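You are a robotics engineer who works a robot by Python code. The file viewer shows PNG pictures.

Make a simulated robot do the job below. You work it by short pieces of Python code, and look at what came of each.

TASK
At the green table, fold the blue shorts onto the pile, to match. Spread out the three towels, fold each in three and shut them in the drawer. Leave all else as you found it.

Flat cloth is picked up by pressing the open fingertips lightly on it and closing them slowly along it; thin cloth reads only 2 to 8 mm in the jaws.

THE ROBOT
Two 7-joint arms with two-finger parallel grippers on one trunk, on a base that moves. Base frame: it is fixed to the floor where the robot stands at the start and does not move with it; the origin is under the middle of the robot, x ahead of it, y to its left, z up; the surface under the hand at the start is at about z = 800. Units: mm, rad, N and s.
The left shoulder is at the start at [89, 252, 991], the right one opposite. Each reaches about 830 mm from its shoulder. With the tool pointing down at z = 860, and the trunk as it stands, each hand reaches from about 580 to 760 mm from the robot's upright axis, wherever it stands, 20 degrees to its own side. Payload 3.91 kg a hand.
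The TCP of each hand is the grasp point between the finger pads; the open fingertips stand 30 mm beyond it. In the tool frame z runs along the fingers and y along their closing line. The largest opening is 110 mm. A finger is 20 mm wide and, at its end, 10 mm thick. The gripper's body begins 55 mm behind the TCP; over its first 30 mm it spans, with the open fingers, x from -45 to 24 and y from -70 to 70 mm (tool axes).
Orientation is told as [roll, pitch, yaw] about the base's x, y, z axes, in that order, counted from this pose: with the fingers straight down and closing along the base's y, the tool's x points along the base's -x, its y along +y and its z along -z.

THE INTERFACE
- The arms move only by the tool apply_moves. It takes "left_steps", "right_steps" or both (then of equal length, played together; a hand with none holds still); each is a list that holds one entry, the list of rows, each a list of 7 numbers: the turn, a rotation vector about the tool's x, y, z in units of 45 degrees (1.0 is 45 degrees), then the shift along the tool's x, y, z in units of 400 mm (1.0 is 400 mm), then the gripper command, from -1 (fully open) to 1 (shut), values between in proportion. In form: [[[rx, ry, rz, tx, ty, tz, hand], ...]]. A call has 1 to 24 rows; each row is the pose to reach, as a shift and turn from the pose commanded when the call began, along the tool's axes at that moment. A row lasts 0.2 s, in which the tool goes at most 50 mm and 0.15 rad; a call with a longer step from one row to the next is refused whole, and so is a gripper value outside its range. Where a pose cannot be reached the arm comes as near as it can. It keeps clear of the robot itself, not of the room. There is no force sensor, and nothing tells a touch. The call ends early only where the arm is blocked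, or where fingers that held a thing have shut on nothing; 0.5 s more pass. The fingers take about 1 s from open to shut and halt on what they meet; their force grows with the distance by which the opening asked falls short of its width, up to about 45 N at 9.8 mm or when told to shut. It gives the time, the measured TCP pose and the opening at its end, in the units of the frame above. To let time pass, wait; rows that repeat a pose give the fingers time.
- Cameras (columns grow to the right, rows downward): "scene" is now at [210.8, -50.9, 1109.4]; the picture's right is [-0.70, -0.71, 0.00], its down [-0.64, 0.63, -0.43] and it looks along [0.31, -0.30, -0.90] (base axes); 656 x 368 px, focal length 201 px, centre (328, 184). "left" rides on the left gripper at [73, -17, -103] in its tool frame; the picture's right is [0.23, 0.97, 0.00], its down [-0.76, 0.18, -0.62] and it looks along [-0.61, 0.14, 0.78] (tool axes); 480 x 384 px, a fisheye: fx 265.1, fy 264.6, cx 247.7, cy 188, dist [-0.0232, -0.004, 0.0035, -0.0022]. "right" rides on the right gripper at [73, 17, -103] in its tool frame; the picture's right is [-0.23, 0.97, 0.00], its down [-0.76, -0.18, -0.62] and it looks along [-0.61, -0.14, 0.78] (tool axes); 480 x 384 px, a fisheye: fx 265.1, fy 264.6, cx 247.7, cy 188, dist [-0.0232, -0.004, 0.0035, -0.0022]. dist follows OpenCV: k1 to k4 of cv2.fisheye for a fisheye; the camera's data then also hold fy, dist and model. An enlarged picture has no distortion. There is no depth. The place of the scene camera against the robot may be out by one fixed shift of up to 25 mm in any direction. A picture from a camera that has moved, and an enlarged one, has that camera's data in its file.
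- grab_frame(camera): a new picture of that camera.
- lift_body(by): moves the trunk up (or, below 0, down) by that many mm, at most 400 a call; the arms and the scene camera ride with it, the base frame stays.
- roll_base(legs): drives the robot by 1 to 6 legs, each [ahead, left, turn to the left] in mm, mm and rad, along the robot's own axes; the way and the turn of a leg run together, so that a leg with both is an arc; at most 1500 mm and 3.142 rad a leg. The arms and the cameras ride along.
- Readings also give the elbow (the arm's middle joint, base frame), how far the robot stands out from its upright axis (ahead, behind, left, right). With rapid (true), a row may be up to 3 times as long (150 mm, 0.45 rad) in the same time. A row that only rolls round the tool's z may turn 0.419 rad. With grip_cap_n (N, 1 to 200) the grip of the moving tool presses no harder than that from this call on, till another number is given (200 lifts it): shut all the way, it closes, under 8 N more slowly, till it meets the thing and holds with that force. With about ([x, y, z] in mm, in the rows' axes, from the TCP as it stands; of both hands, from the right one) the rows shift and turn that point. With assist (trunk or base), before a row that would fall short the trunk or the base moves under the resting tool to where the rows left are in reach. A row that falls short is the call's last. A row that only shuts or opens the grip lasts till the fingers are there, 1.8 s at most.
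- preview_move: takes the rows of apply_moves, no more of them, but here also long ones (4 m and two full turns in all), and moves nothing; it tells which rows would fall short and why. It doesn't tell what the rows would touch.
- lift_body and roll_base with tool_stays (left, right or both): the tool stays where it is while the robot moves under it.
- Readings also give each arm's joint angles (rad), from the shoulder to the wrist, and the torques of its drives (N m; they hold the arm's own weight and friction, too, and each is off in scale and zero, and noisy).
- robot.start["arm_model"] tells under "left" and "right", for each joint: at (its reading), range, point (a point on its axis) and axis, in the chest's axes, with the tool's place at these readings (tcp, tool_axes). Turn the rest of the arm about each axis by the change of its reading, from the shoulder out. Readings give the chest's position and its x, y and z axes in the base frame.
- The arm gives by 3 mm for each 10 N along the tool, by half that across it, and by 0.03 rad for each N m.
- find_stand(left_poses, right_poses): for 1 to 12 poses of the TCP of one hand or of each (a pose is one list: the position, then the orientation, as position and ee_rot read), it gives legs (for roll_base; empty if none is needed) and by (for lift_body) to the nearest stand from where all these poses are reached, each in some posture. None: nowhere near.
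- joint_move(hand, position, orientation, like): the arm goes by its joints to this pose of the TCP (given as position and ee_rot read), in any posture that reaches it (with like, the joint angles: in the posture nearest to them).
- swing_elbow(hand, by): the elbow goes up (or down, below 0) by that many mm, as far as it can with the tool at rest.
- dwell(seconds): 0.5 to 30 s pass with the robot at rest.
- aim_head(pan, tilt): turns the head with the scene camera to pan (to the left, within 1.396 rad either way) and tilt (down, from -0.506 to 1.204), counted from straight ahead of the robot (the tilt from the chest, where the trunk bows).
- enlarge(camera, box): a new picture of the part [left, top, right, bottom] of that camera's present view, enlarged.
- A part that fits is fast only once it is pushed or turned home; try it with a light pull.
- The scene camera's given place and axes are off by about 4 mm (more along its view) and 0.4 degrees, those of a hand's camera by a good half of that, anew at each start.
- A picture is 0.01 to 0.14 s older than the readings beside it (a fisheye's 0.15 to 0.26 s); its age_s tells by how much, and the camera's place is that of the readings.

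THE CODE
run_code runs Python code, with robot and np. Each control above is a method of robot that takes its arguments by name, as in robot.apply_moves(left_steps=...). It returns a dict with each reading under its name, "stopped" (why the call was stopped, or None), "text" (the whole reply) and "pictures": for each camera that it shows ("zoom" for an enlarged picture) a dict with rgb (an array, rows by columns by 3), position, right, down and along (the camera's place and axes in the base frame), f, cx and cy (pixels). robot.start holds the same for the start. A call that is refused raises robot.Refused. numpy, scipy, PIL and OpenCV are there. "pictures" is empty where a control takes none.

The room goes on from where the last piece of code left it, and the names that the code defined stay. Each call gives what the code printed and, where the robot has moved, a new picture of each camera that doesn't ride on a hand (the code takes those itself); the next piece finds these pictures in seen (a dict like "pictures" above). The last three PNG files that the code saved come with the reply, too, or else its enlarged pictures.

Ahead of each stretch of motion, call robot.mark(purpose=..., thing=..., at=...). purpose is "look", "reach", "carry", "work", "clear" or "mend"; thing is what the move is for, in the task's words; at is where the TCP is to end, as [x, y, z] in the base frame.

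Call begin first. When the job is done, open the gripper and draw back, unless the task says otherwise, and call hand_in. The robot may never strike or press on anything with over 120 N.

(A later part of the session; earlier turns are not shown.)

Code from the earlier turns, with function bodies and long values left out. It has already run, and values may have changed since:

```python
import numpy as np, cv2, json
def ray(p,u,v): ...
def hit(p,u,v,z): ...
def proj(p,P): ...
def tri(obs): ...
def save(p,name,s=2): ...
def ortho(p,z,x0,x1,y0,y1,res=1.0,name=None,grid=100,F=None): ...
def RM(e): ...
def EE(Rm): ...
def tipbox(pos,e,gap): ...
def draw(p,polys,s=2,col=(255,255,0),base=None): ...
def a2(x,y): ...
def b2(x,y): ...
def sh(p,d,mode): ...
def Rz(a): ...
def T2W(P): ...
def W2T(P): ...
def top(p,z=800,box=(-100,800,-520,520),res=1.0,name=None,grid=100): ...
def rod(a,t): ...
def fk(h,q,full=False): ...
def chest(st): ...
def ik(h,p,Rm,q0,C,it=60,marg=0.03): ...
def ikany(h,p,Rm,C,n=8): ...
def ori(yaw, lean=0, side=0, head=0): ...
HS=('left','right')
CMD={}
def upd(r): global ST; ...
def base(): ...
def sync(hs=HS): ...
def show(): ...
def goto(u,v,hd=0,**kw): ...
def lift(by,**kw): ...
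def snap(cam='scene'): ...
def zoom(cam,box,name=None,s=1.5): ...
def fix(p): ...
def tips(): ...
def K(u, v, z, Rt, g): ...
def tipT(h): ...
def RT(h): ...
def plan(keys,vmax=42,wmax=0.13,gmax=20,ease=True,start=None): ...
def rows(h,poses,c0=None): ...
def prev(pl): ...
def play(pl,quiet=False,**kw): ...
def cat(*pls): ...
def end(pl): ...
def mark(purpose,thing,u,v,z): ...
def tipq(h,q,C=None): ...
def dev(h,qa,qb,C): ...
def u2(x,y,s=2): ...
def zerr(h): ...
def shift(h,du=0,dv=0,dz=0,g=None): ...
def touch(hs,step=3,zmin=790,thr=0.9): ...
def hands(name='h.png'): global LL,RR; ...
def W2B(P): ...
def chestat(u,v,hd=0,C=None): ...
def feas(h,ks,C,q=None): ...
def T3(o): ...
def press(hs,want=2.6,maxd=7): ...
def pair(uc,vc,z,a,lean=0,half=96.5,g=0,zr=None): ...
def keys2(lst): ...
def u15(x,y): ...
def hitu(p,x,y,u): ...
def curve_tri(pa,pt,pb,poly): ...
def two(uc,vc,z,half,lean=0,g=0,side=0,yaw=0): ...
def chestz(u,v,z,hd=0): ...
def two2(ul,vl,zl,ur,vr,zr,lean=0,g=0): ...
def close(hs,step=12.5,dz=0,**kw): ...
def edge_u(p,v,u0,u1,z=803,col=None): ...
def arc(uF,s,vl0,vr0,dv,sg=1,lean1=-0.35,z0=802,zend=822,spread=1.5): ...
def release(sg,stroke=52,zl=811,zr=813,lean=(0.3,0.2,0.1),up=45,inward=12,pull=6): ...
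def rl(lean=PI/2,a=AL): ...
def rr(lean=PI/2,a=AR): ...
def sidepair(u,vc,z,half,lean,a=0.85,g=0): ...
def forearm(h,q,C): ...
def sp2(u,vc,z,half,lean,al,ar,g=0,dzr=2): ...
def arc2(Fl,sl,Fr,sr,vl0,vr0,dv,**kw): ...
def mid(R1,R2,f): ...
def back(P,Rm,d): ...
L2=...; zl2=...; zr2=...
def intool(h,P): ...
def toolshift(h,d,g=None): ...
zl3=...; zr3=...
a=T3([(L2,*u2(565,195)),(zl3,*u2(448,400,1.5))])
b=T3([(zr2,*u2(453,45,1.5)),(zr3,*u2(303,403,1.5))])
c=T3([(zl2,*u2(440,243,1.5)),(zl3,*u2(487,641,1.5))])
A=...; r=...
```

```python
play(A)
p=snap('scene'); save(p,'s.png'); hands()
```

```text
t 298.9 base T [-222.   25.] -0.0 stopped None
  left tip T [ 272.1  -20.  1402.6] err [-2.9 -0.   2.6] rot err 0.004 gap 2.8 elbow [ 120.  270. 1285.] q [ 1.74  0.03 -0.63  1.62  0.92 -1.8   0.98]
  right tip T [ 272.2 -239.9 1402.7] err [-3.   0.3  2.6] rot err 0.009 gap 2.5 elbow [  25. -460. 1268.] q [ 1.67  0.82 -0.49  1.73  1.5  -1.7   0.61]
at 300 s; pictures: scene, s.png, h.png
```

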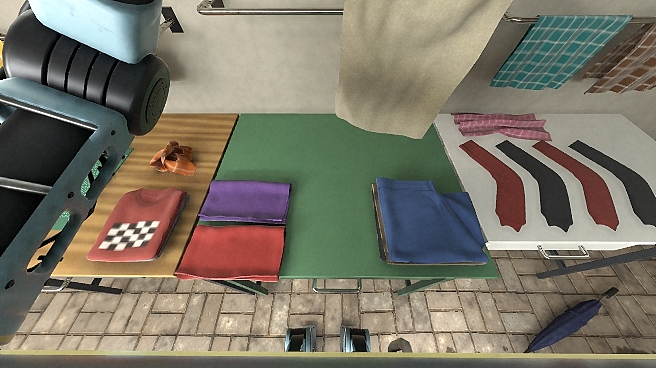

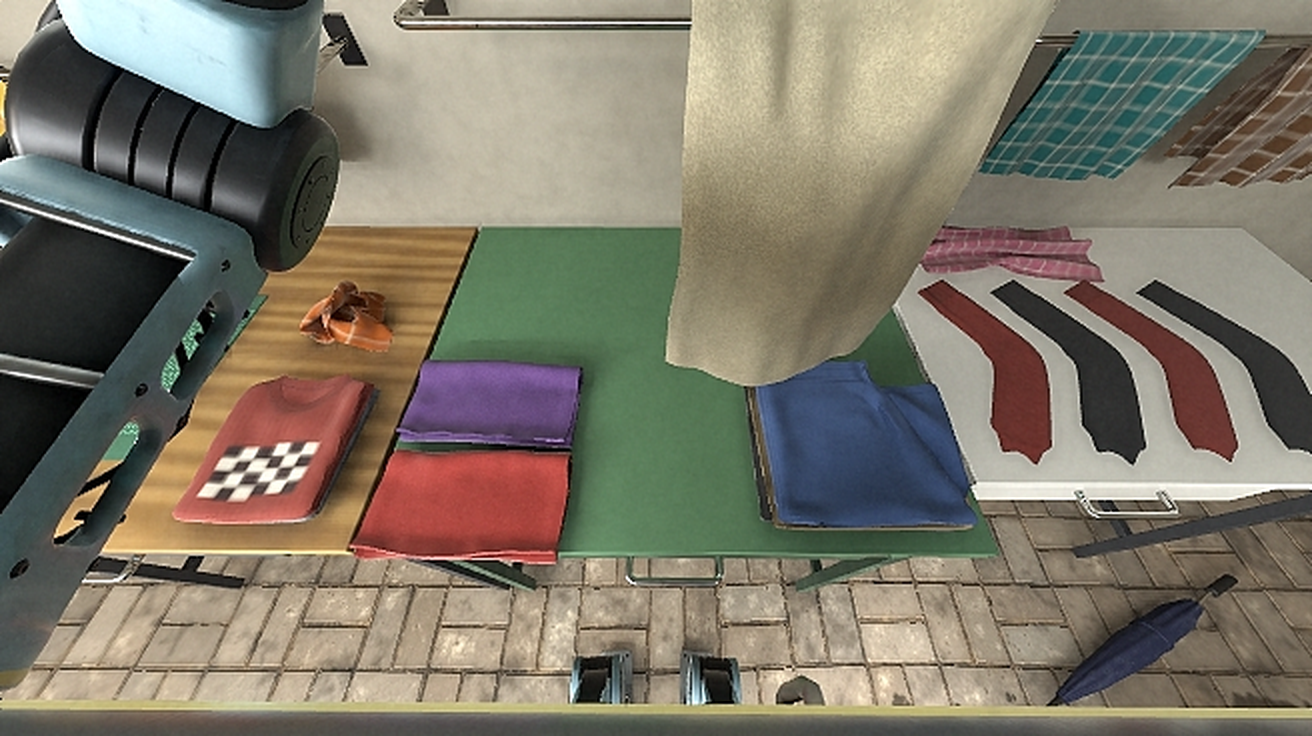

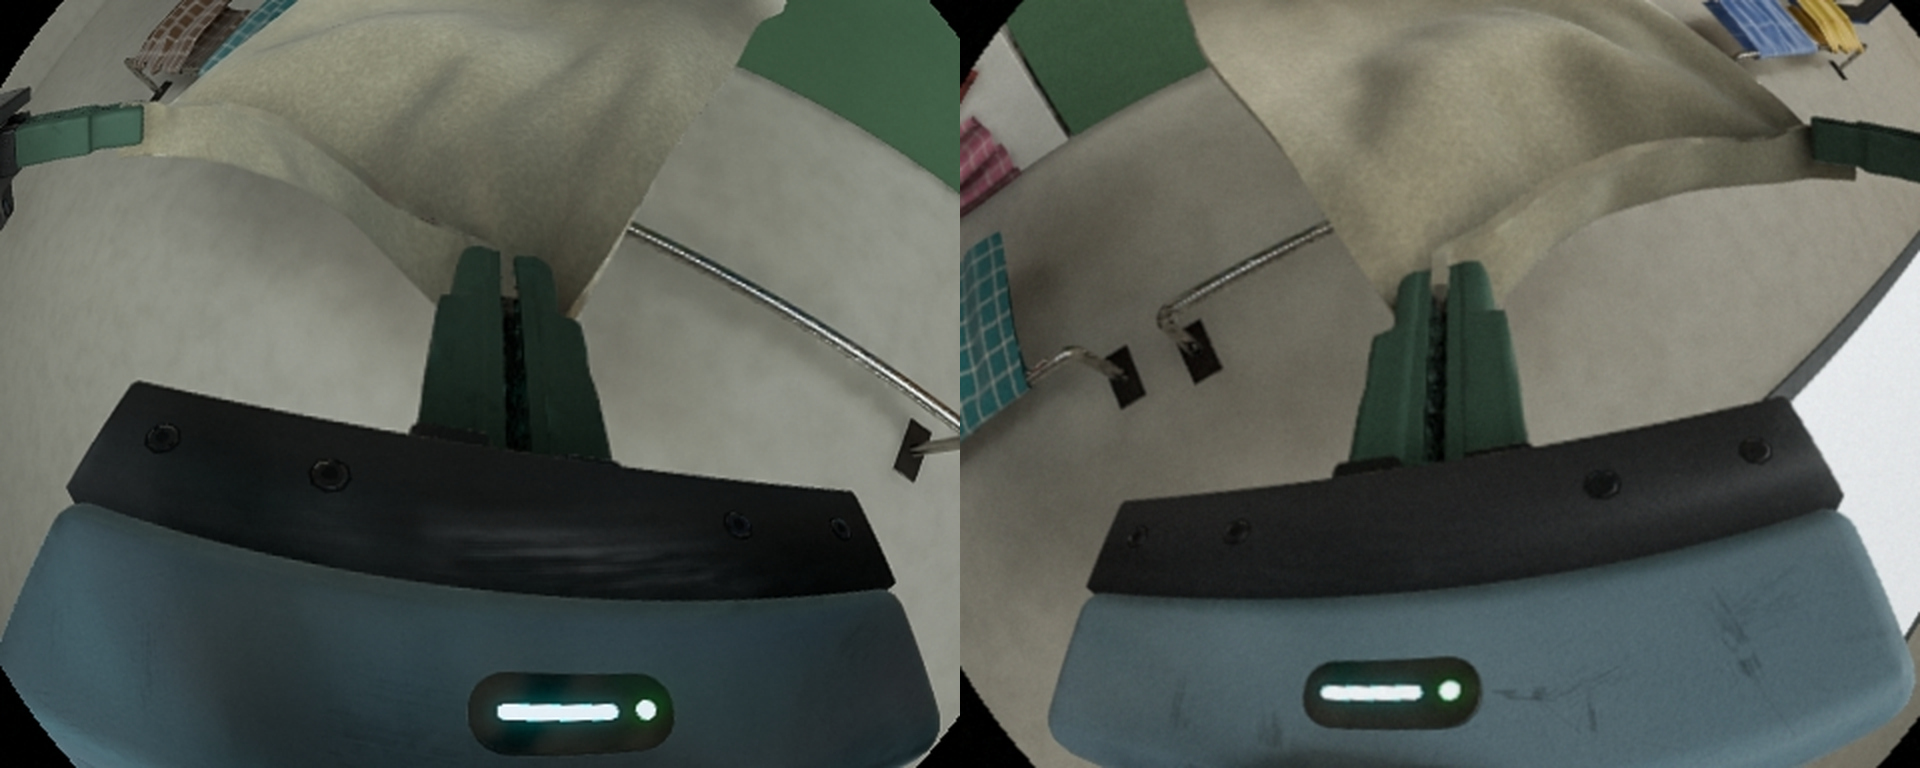

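```python
sync(); CMD['left'][2]=CMD['right'][2]=0.
mark('carry','cream towel',480,20,1310)
A=plan(keys2([sp2(370,-40,1365,112,0.8,0.52,0.52),sp2(450,12,1325,113,0.8,0.52,0.52),sp2(480,20,1310,113,0.78,0.52,0.52)]),vmax=26)
r=prev(A)
if r['text']=='every row is in reach':
    play(A)
    p=snap('scene'); save(p,'s.png'); hands()
```

```text
13 rows: every row is in reach
t 302.7 base T [-222.   24.] -0.0 stopped None
  left tip T [ 480.8  132.8 1311.3] err [ 0.6 -0.2  1.1] rot err 0.008 gap 2.8 elbow [ 117.  327. 1256.] q [ 1.64  0.19 -0.54  0.99  0.98 -1.41  0.28]
  right tip T [ 480.2  -92.1 1312.3] err [0.2 0.9 0.2] rot err 0.006 gap 2.5 elbow [ 111. -303. 1275.] q [ 1.71  0.3  -0.76  0.99  1.18 -1.32  0.32]
at 304 s; pictures: scene, s.png, h.png
```

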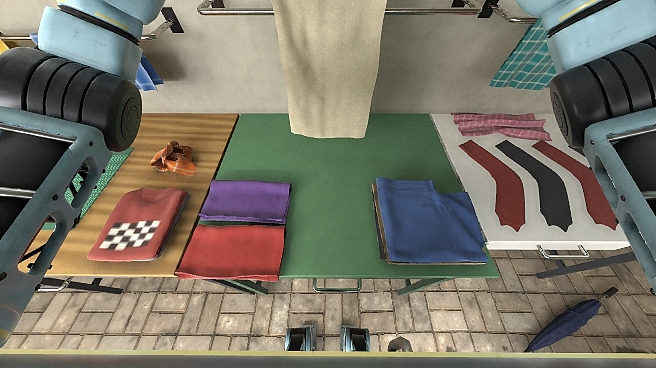

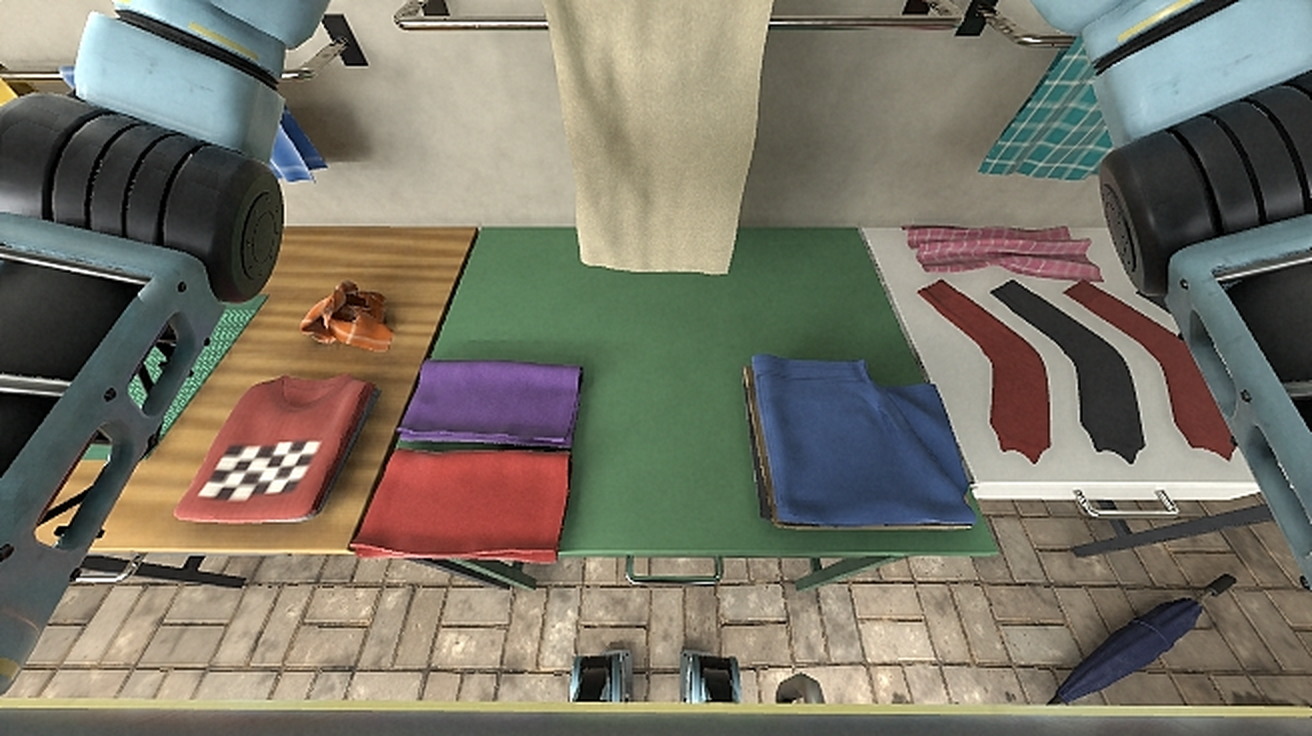

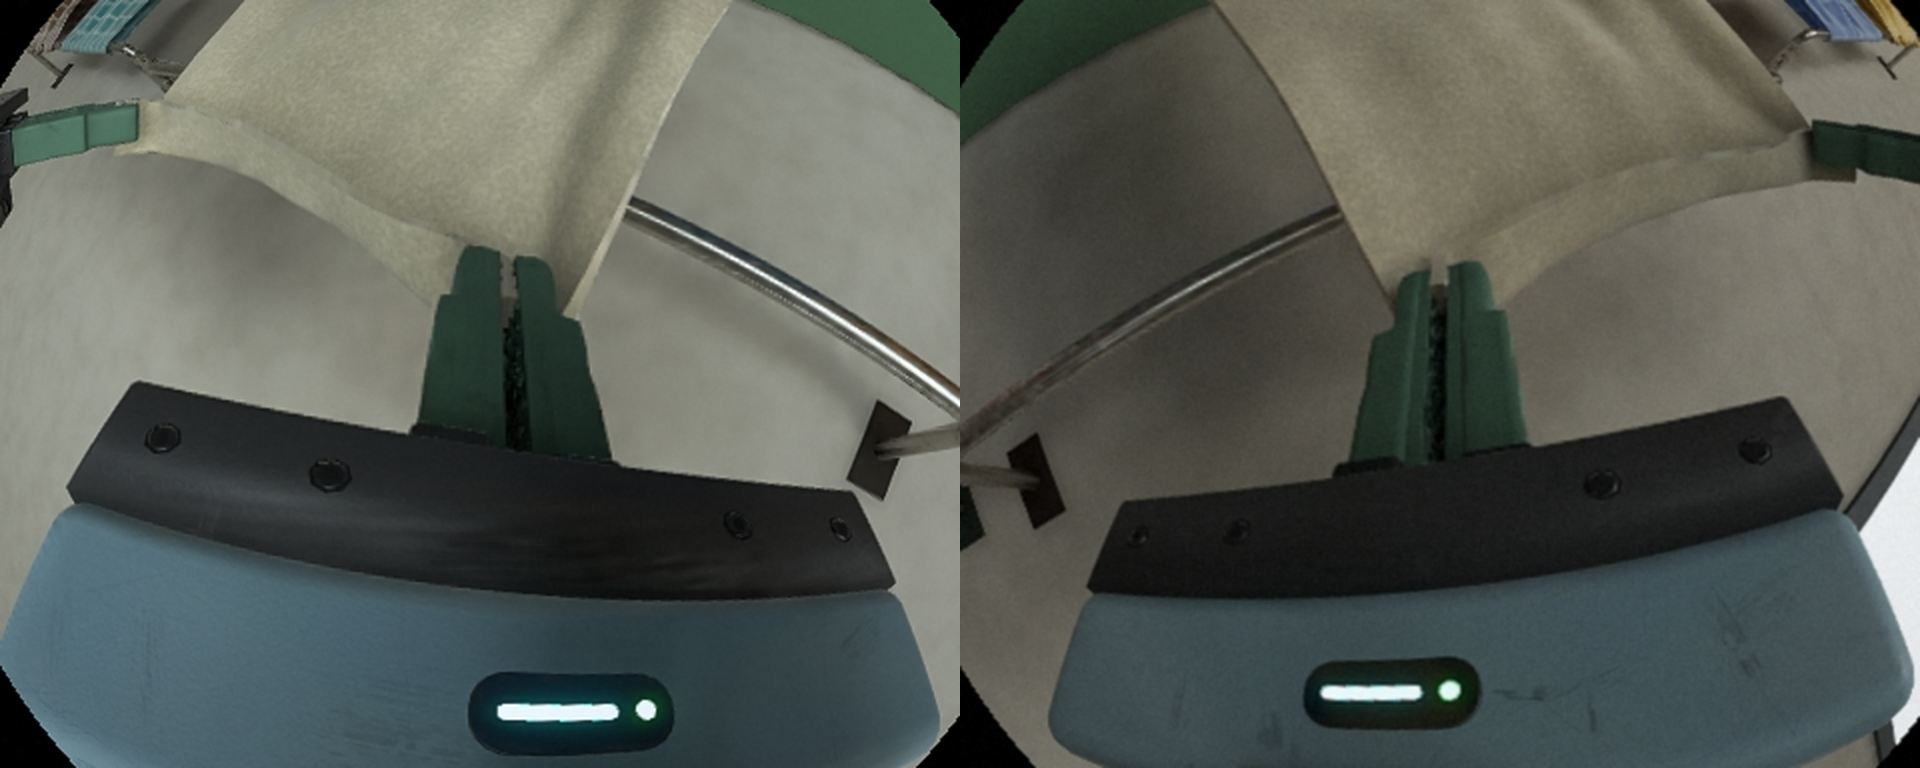

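```python
p=snap('scene'); save(p,'s.png')
z1=zoom('scene',[250,0,410,160],'z.png',1.5)
for uu in (480,500,520):
    print(uu,[hitu(p,*u2(x,y),uu) for x,y in [(581,263),(729,274),(546,5),(770,5),(568,140),(751,140)]])
```

```text
480 [array([480., 165., 892.]), array([ 480., -114.,  865.]), array([ 480.,  147., 1259.]), array([ 480., -101., 1259.]), array([ 480.,  149., 1114.]), array([ 480., -108., 1115.])]
500 [array([500., 170., 875.]), array([ 500., -119.,  847.]), array([ 500.,  151., 1254.]), array([ 500., -105., 1254.]), array([ 500.,  153., 1104.]), array([ 500., -112., 1105.])]
520 [array([520., 175., 857.]), array([ 520., -124.,  828.]), array([ 520.,  155., 1249.]), array([ 520., -109., 1249.]), array([ 520.,  157., 1095.]), array([ 520., -117., 1095.])]
at 305 s; pictures: s.png, z.png
```

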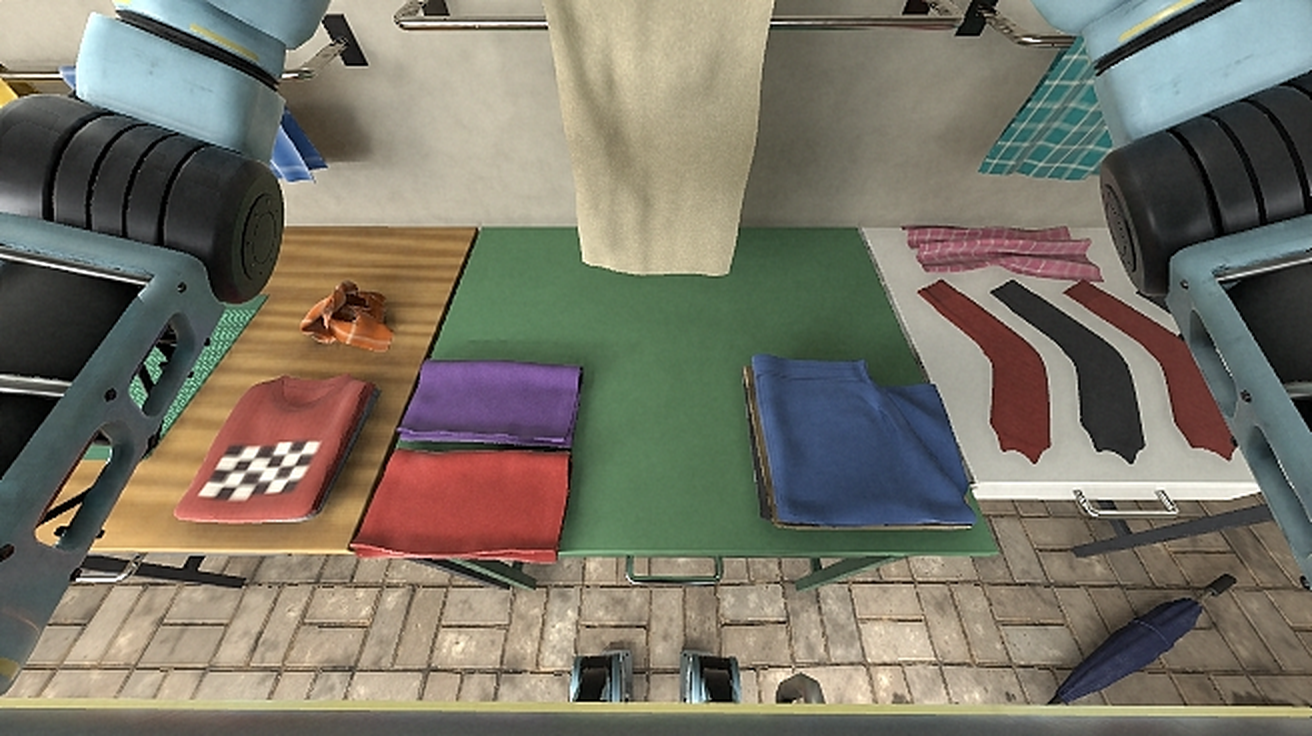

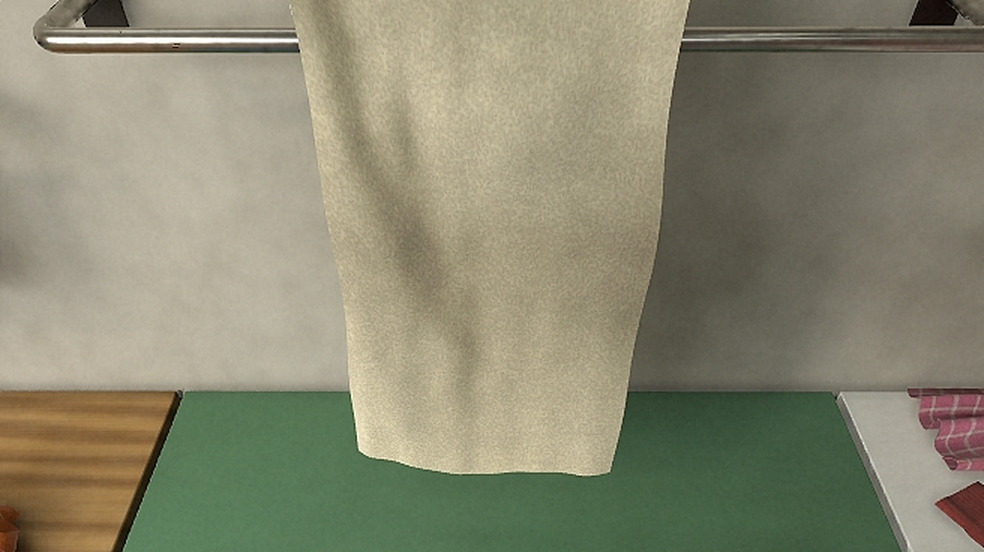

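```python
vc=19
mark('work','cream towel (spread out)',22,19,816)
A=plan(keys2([sp2(495,vc,1298,114,.78,.52,.52),sp2(503,vc,1277,114,.74,.52,.52)]),vmax=16)
B=plan(keys2([sp2(487,vc,1259,114,.7,.52,.52),sp2(424,vc,1223,114,.58,.52,.52),sp2(322,vc,1121,114,.44,.52,.5),sp2(203,vc,992,114,.3,.55,.46),sp2(105,vc,890,114,.18,.58,.44),sp2(58,vc,841,114,.1,.6,.42),sp2(22,vc,816,115,.02,.6,.42)]),start=end(A))
r=prev(cat(A,B))
if r['text']=='every row is in reach':
    play(cat(A,B))
    p=snap('scene'); z1=zoom('scene',[210,130,450,330])
    top(z1,803,(-50,560,-250,300),res=0.7,name='t.png',grid=50); hands()
```

```text
21 rows: every row is in reach
t 310.1 base T [-222.   24.] -0.0 stopped None
  left tip T [ 24.3 133.1 815.5] err [ 2.2 -0.9 -0.6] rot err 0.008 gap 2.8 elbow [-199.  475.  985.] q [ 0.11  0.68 -0.62  2.19  0.92 -1.24  0.77]
  right tip T [ 22.  -95.7 818.7] err [-0.   0.2  0.6] rot err 0.005 gap 2.5 elbow [-121. -462. 1037.] q [ 0.49  0.86 -1.07  2.24  0.85 -1.19  1.13]
at 310 s; pictures: scene, t.png, h.png
```

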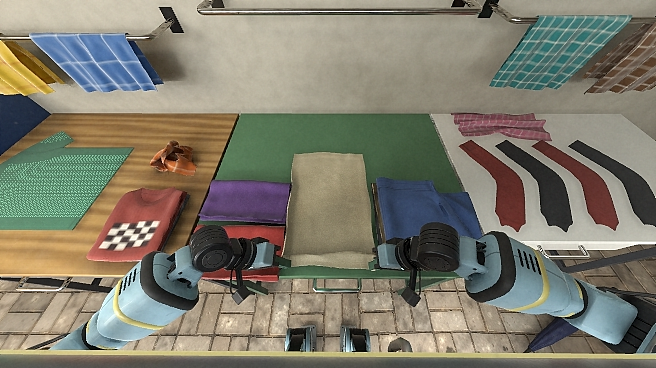

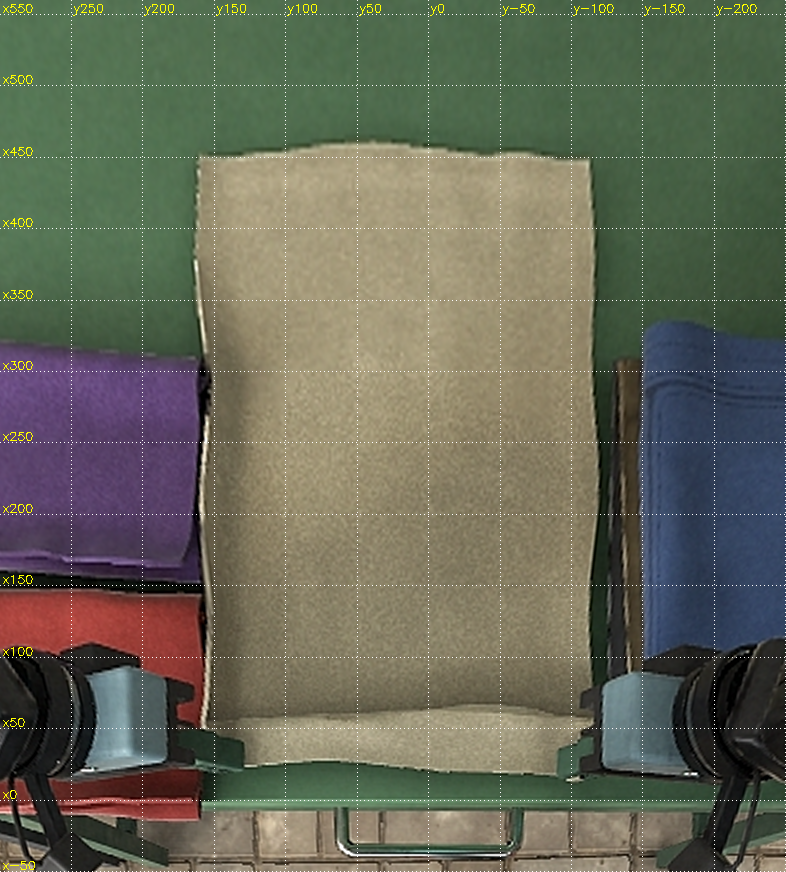

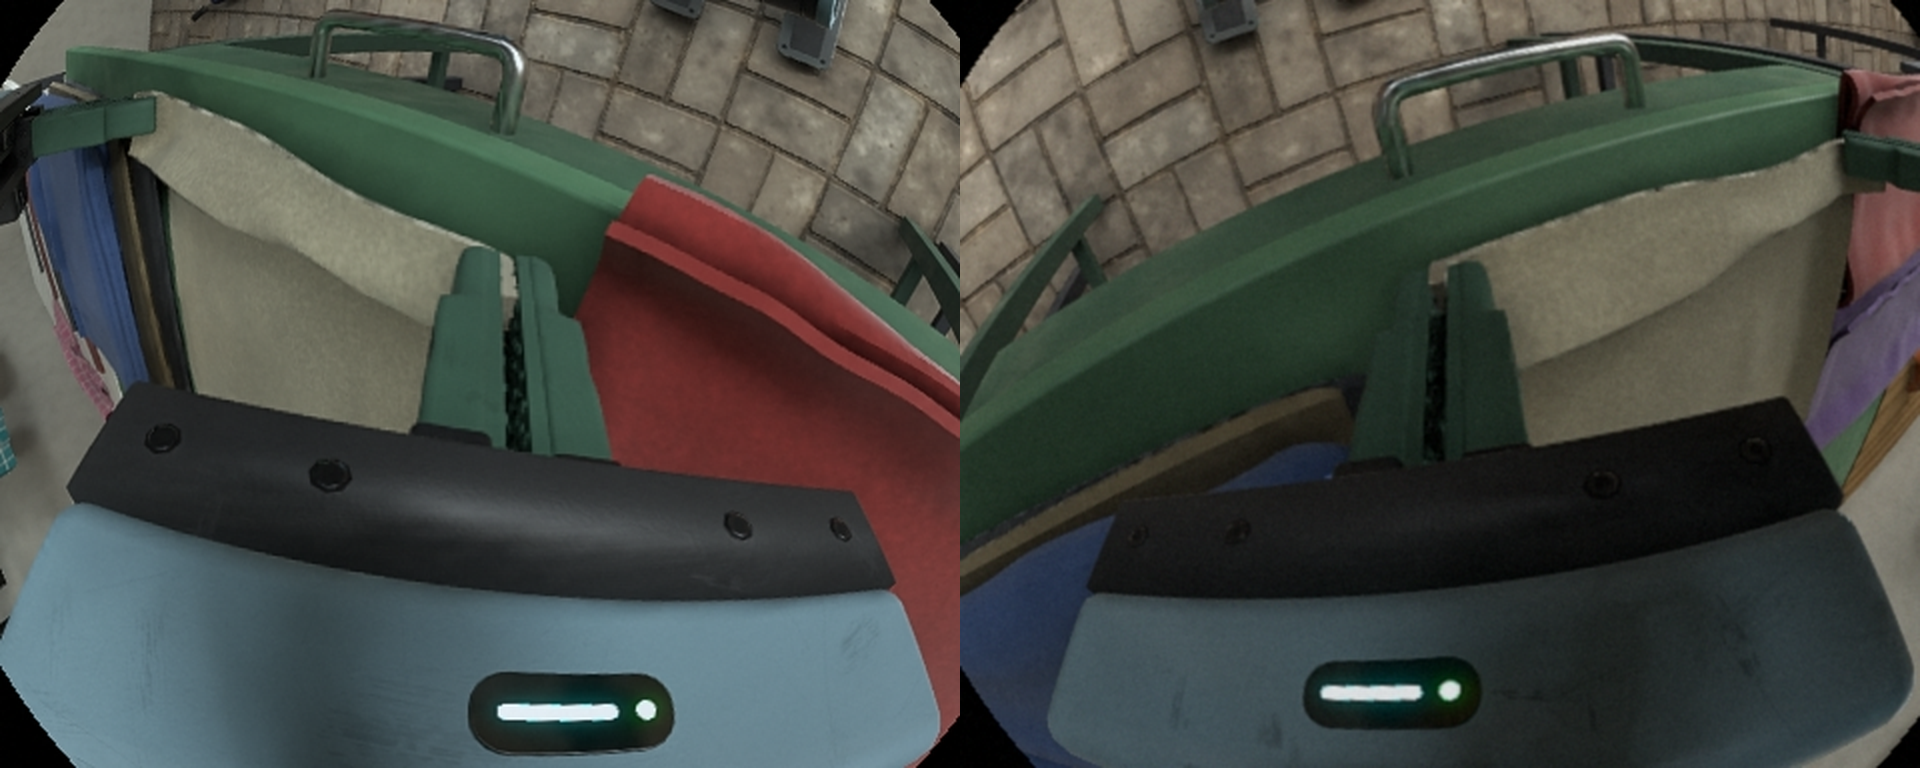

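```python
za=zoom('scene',[280,135,380,190],'a.png',1.2); zb=zoom('left',[30,30,170,150],'b.png',1.5); zc=zoom('right',[350,40,480,170],'c.png',1.5)
```

```text
at 310 s; pictures: a.png, b.png, c.png
```

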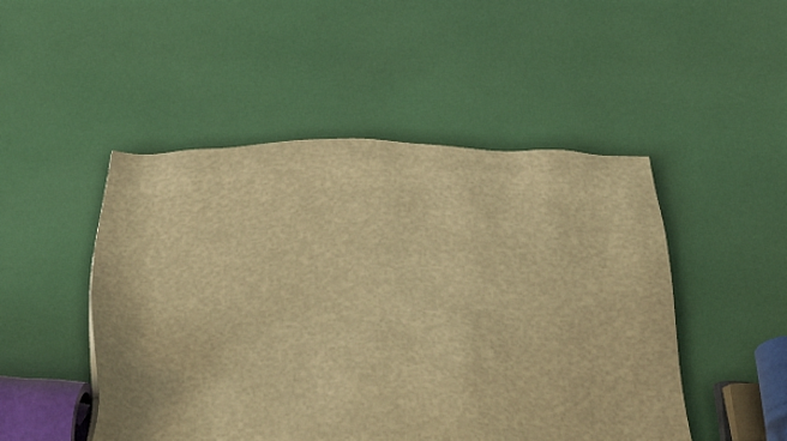

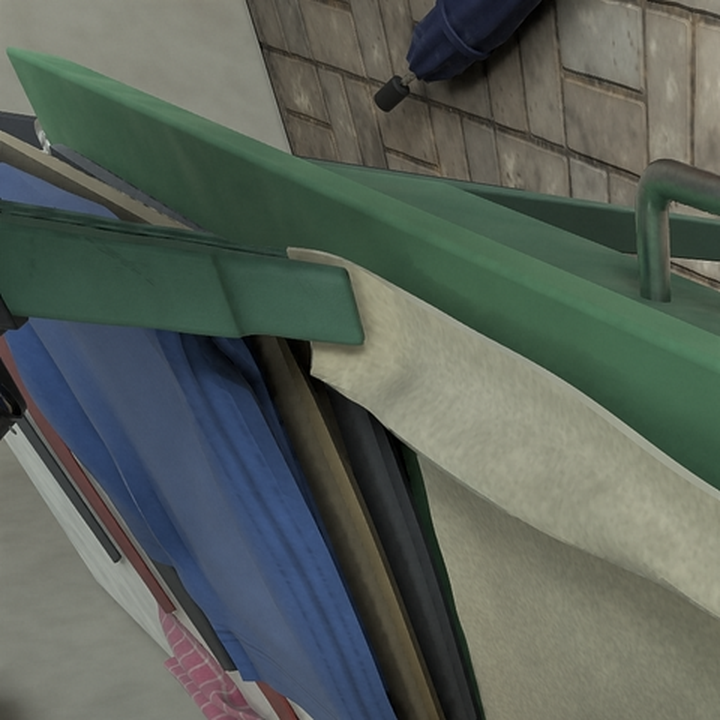

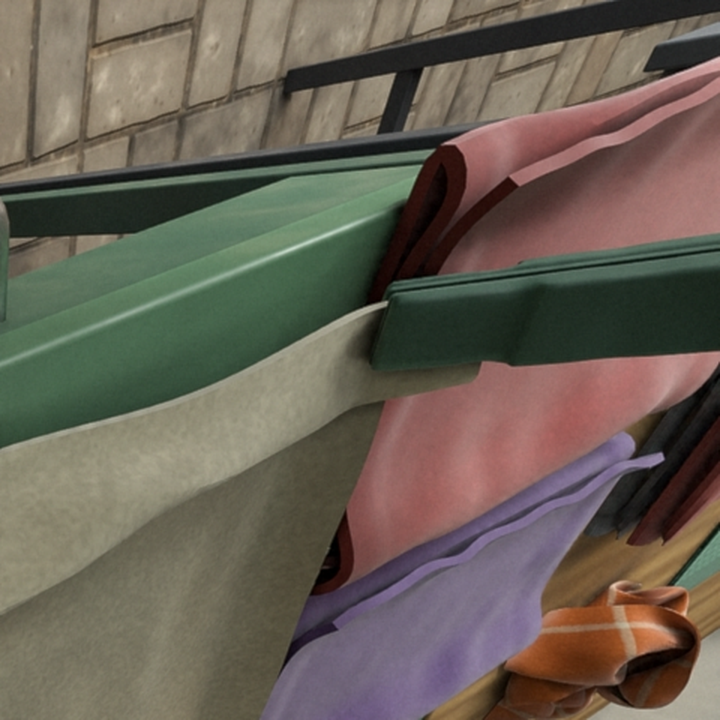

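```python
def bodylow(k):
    P=np.array([[x,y,-55] for x in(-45,24) for y in(-70,70)]+[[x,y,-85] for x in(-45,24) for y in(-70,70)],float)
    Q=np.array([W2T(k[0]+k[1]@p_) for p_ in P]); return Q[np.argmin(Q[:,2])].round(0)
vc=15
U=plan(keys2([sp2(75,vc+2,880,115,-.2,.55,.42),sp2(215,vc,1040,115,.1,.52,.46),sp2(370,vc,1215,115,.5,.52,.5),sp2(450,vc,1285,115,.68,.52,.52)]))
U2=plan(keys2([sp2(490,vc,1298,115,.76,.52,.52),sp2(503,vc,1277,115,.74,.52,.52)]),vmax=13,start=end(U))
ks=[sp2(487,vc,1259,115,.7,.52,.52),sp2(424,vc,1223,115,.54,.52,.52),sp2(322,vc,1121,115,.25,.52,.5),sp2(205,vc,995,115,-.1,.55,.46),sp2(110,vc+1,893,115,-.38,.58,.42),sp2(60,vc+2,846,115,-.36,.6,.38),sp2(24,vc+2,821,115,-.22,.6,.36)]
B=plan(keys2(ks),start=end(U2))
for k in ks[-3:]: print(bodylow(k[0]),bodylow(k[1]))
print('now',bodylow(CMD['right']))
r=prev(U); r=prev(cat(U,U2,B))
```

```text
[164. 236. 907.] [ 170. -198.  924.]
[113. 238. 859.] [ 121. -195.  882.]
[ 75. 238. 841.] [  80. -193.  867.]
now [  -3. -195.  867.]
17 rows: every row is in reach
41 rows: every row is in reach
at 310 s; pictures: scene
```

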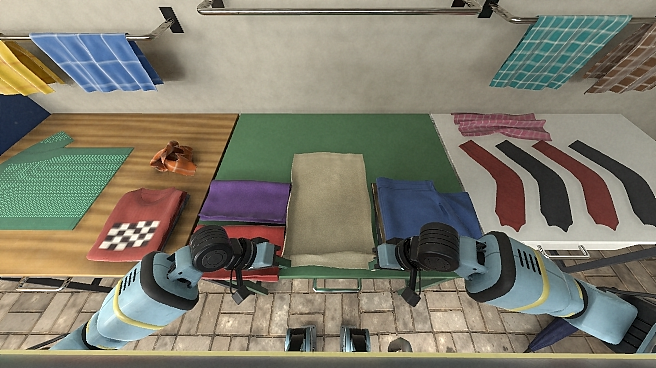

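```python
mark('mend','cream towel (pleat; lay it again)',24,17,821)
r=play(cat(U,{h:U2[h][:3] for h in HS}))
p=snap('scene'); save(p,'s.png'); hands()
```

```text
t 314.6 base T [-222.   24.] -0.0 stopped None
  left tip T [ 478.7  130.2 1298.1] err [0.4 0.2 0.7] rot err 0.002 gap 2.8 elbow [ 117.  327. 1259.] q [ 1.66  0.2  -0.58  0.96  1.02 -1.42  0.3 ]
  right tip T [ 478.5  -98.9 1299.7] err [0.2 1.1 0.3] rot err 0.005 gap 2.5 elbow [ 111. -305. 1274.] q [ 1.71  0.3  -0.76  0.97  1.21 -1.35  0.32]
at 315 s; pictures: scene, s.png, h.png
```

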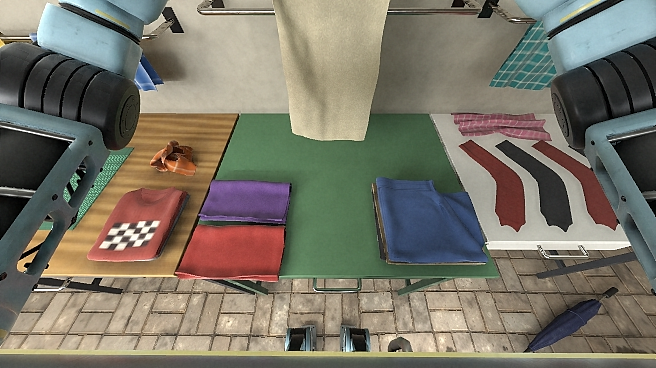

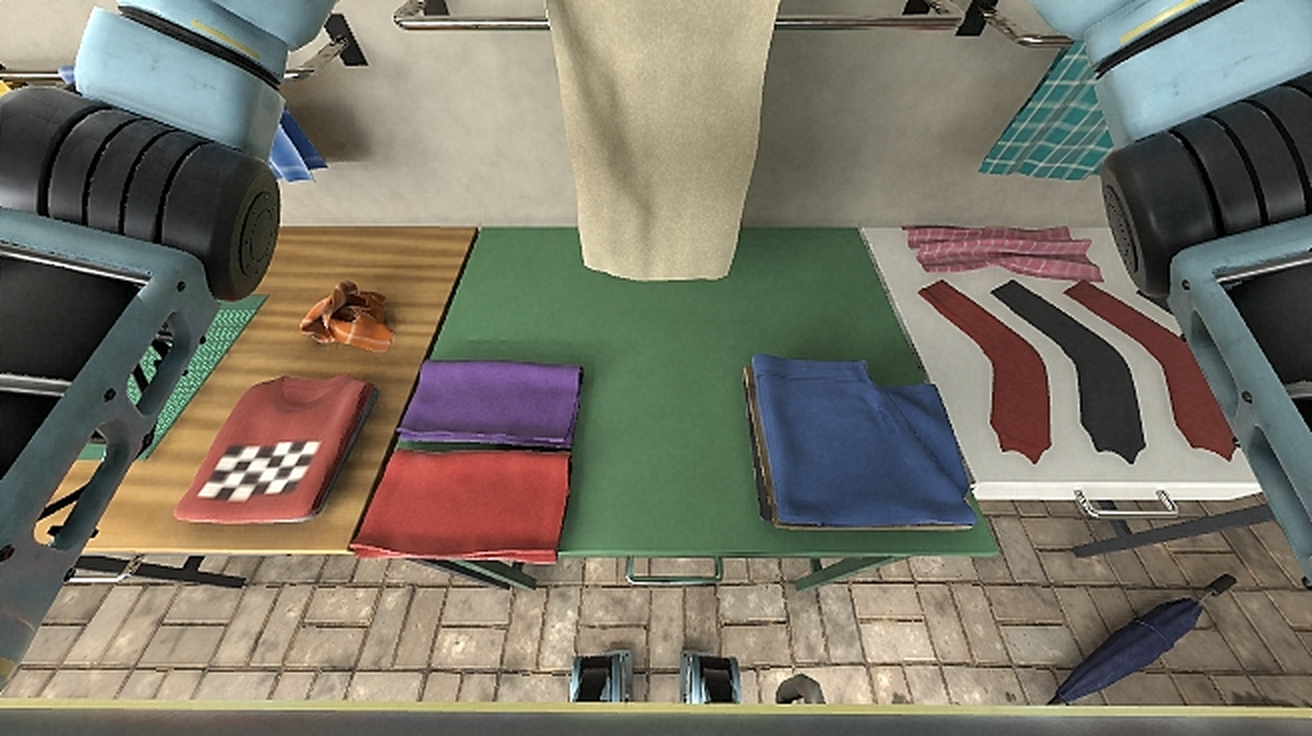

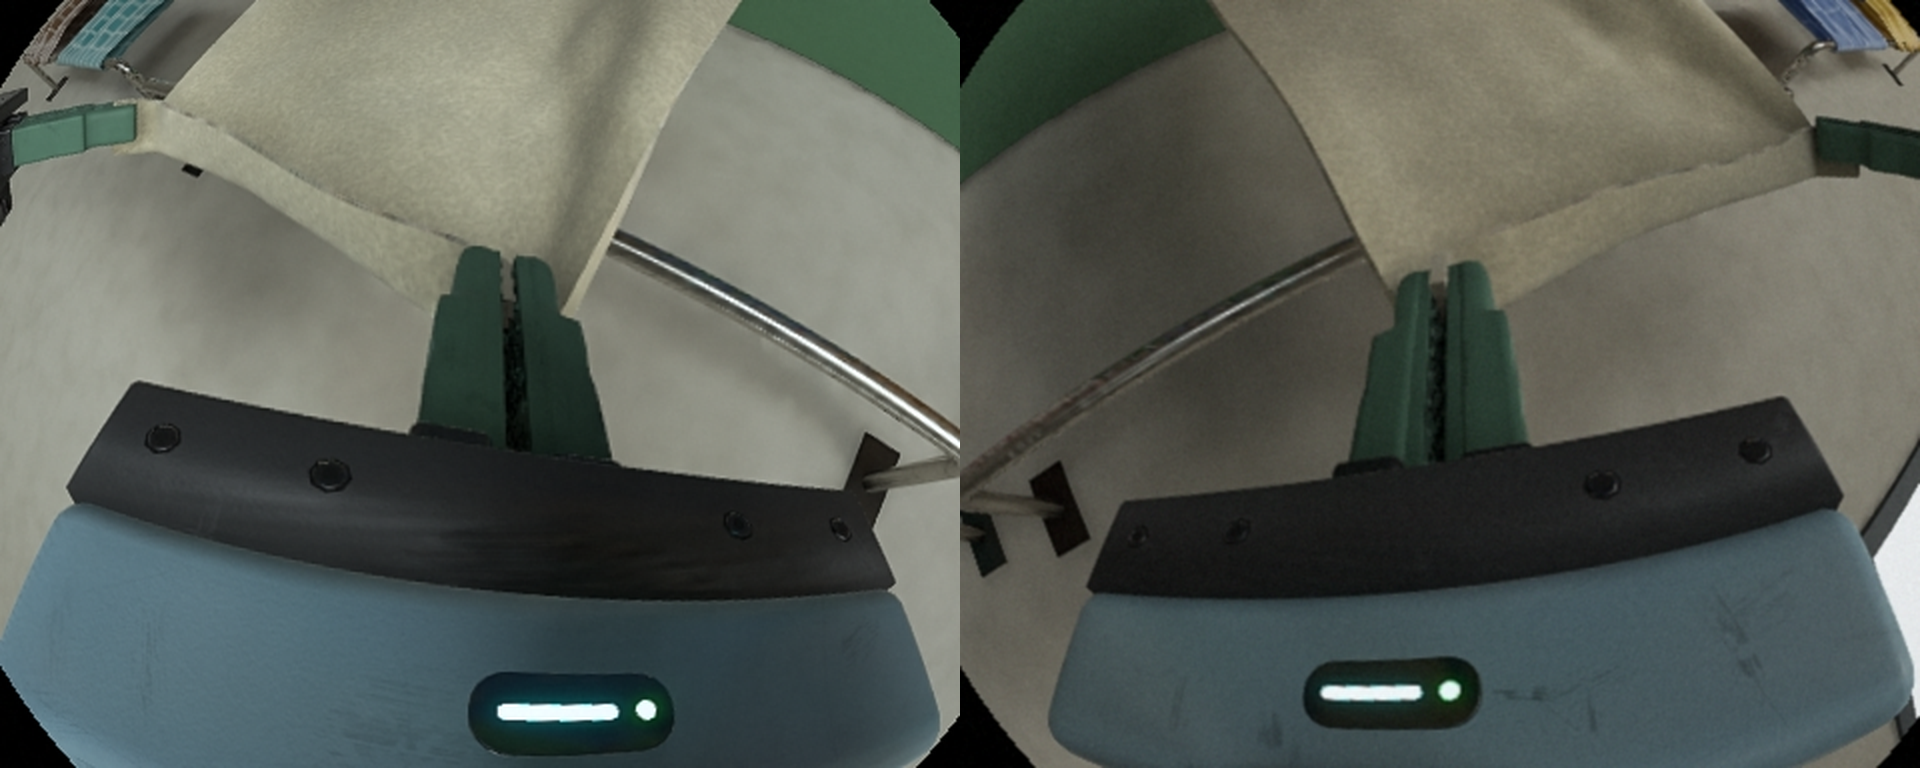

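```python
U2=plan(keys2([sp2(497,vc,1293,115,.76,.52,.52),sp2(503,vc,1277,115,.74,.52,.52)]),vmax=14)
B=plan(keys2(ks[:-1]),start=end(U2))
r=play(cat(U2,B))
p=snap('scene'); z1=zoom('scene',[210,130,450,330])
top(z1,803,(-50,560,-250,300),res=0.7,name='t.png',grid=50); hands()
```

```text
t 321.8 base T [-222.   24.] -0.0 stopped None
  left tip T [ 61.9 131.3 845.8] err [ 1.7 -0.6 -0.2] rot err 0.01 gap 2.5 elbow [-112.  451.  989.] q [ 0.43  0.6  -0.66  1.93  1.31 -1.52  0.9 ]
  right tip T [ 59.3 -97.2 848.3] err [-0.5  0.7  0.1] rot err 0.012 gap 2.5 elbow [ -57. -423. 1036.] q [ 0.71  0.71 -0.99  1.94  1.35 -1.51  1.05]
at 322 s; pictures: scene, t.png, h.png
```

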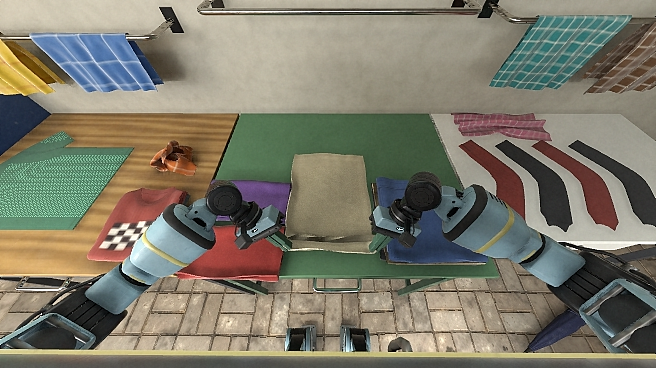

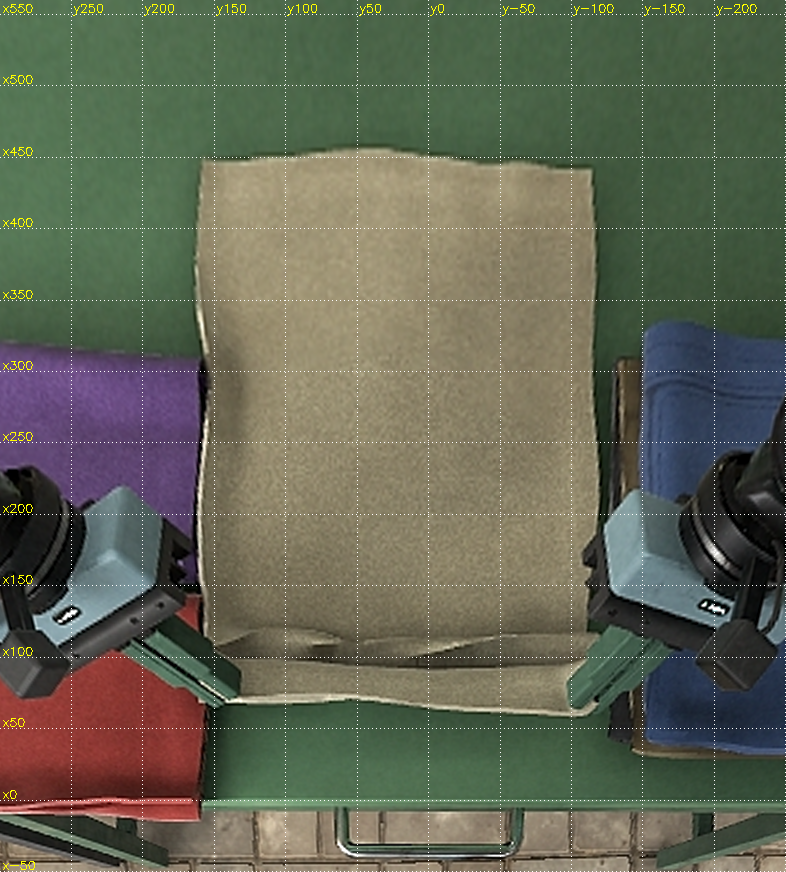

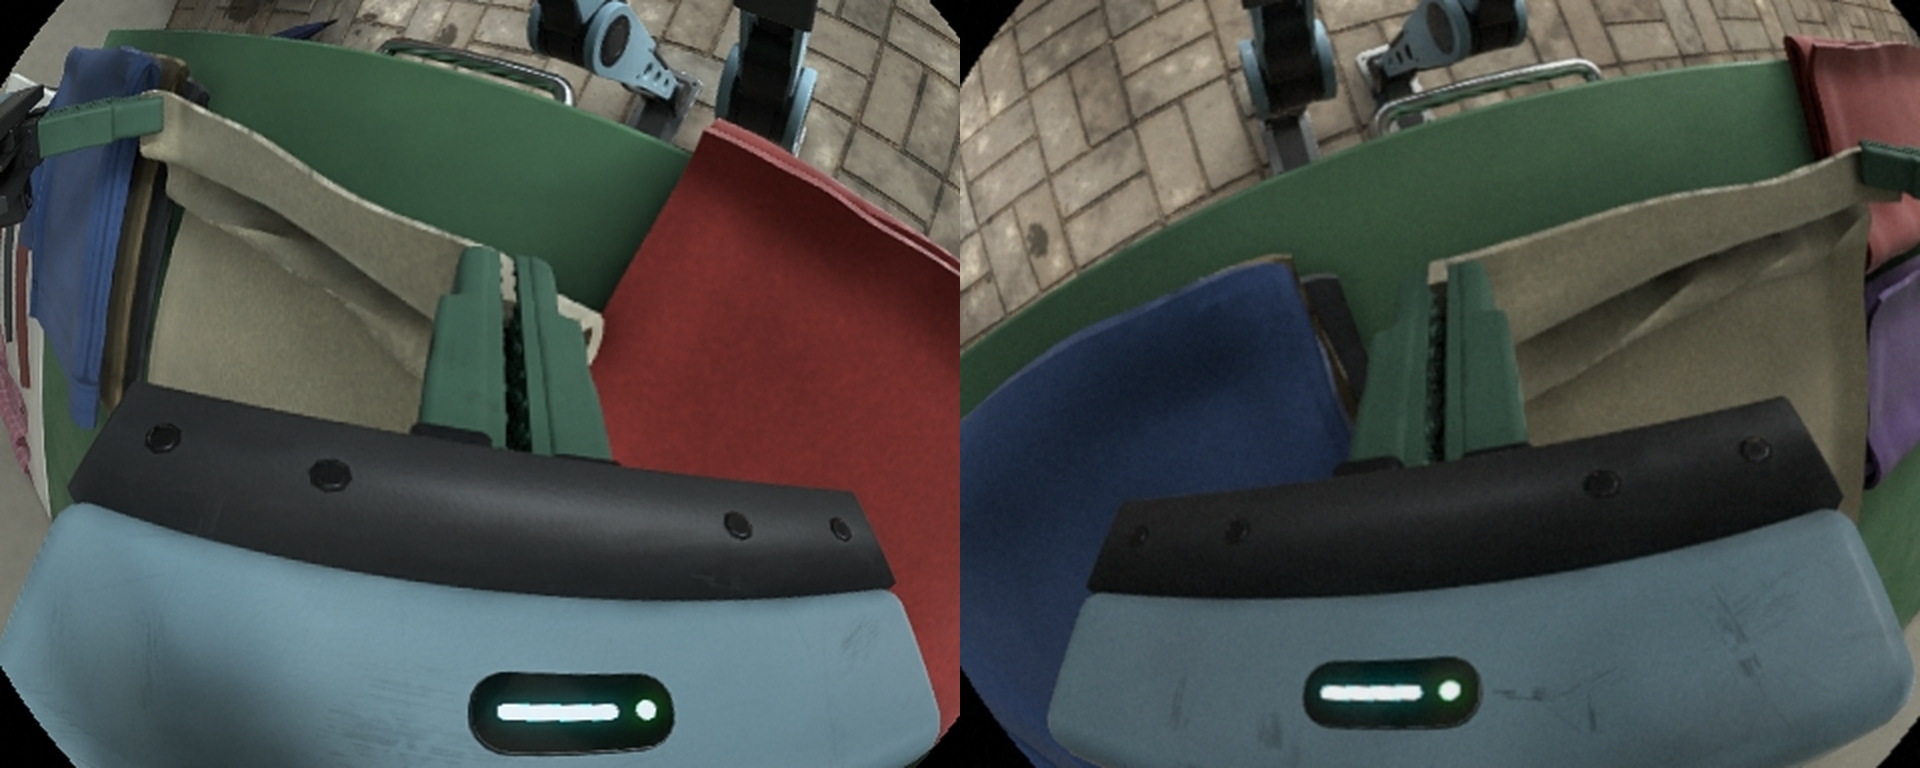

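```python
mark('work','cream towel (spread out)',-15,15,813)
B=plan(keys2([sp2(20,15,832,115,-.3,.6,.38),sp2(-15,13,816,115,-.1,.6,.4)]),vmax=20)
r=prev(B)
if r['text']=='every row is in reach':
    play(B)
    p=snap('scene'); z1=zoom('scene',[210,130,450,330])
    top(z1,803,(-80,530,-250,300),res=0.7,name='t.png',grid=50); hands()
```

```text
6 rows: every row is in reach
t 323.4 base T [-222.   24.] -0.0 stopped None
  left tip T [-12.9 127.7 815.1] err [ 2.  -0.4 -0.8] rot err 0.005 gap 2.5 elbow [-197.  485.  994.] q [ 0.12  0.73 -0.7   2.22  0.96 -1.25  0.89]
  right tip T [ -15.3 -101.6  818.5] err [-0.3  0.3  0.5] rot err 0.001 gap 2.5 elbow [-130. -465. 1037.] q [ 0.45  0.88 -1.06  2.28  0.92 -1.26  1.16]
at 323 s; pictures: scene, t.png, h.png
```

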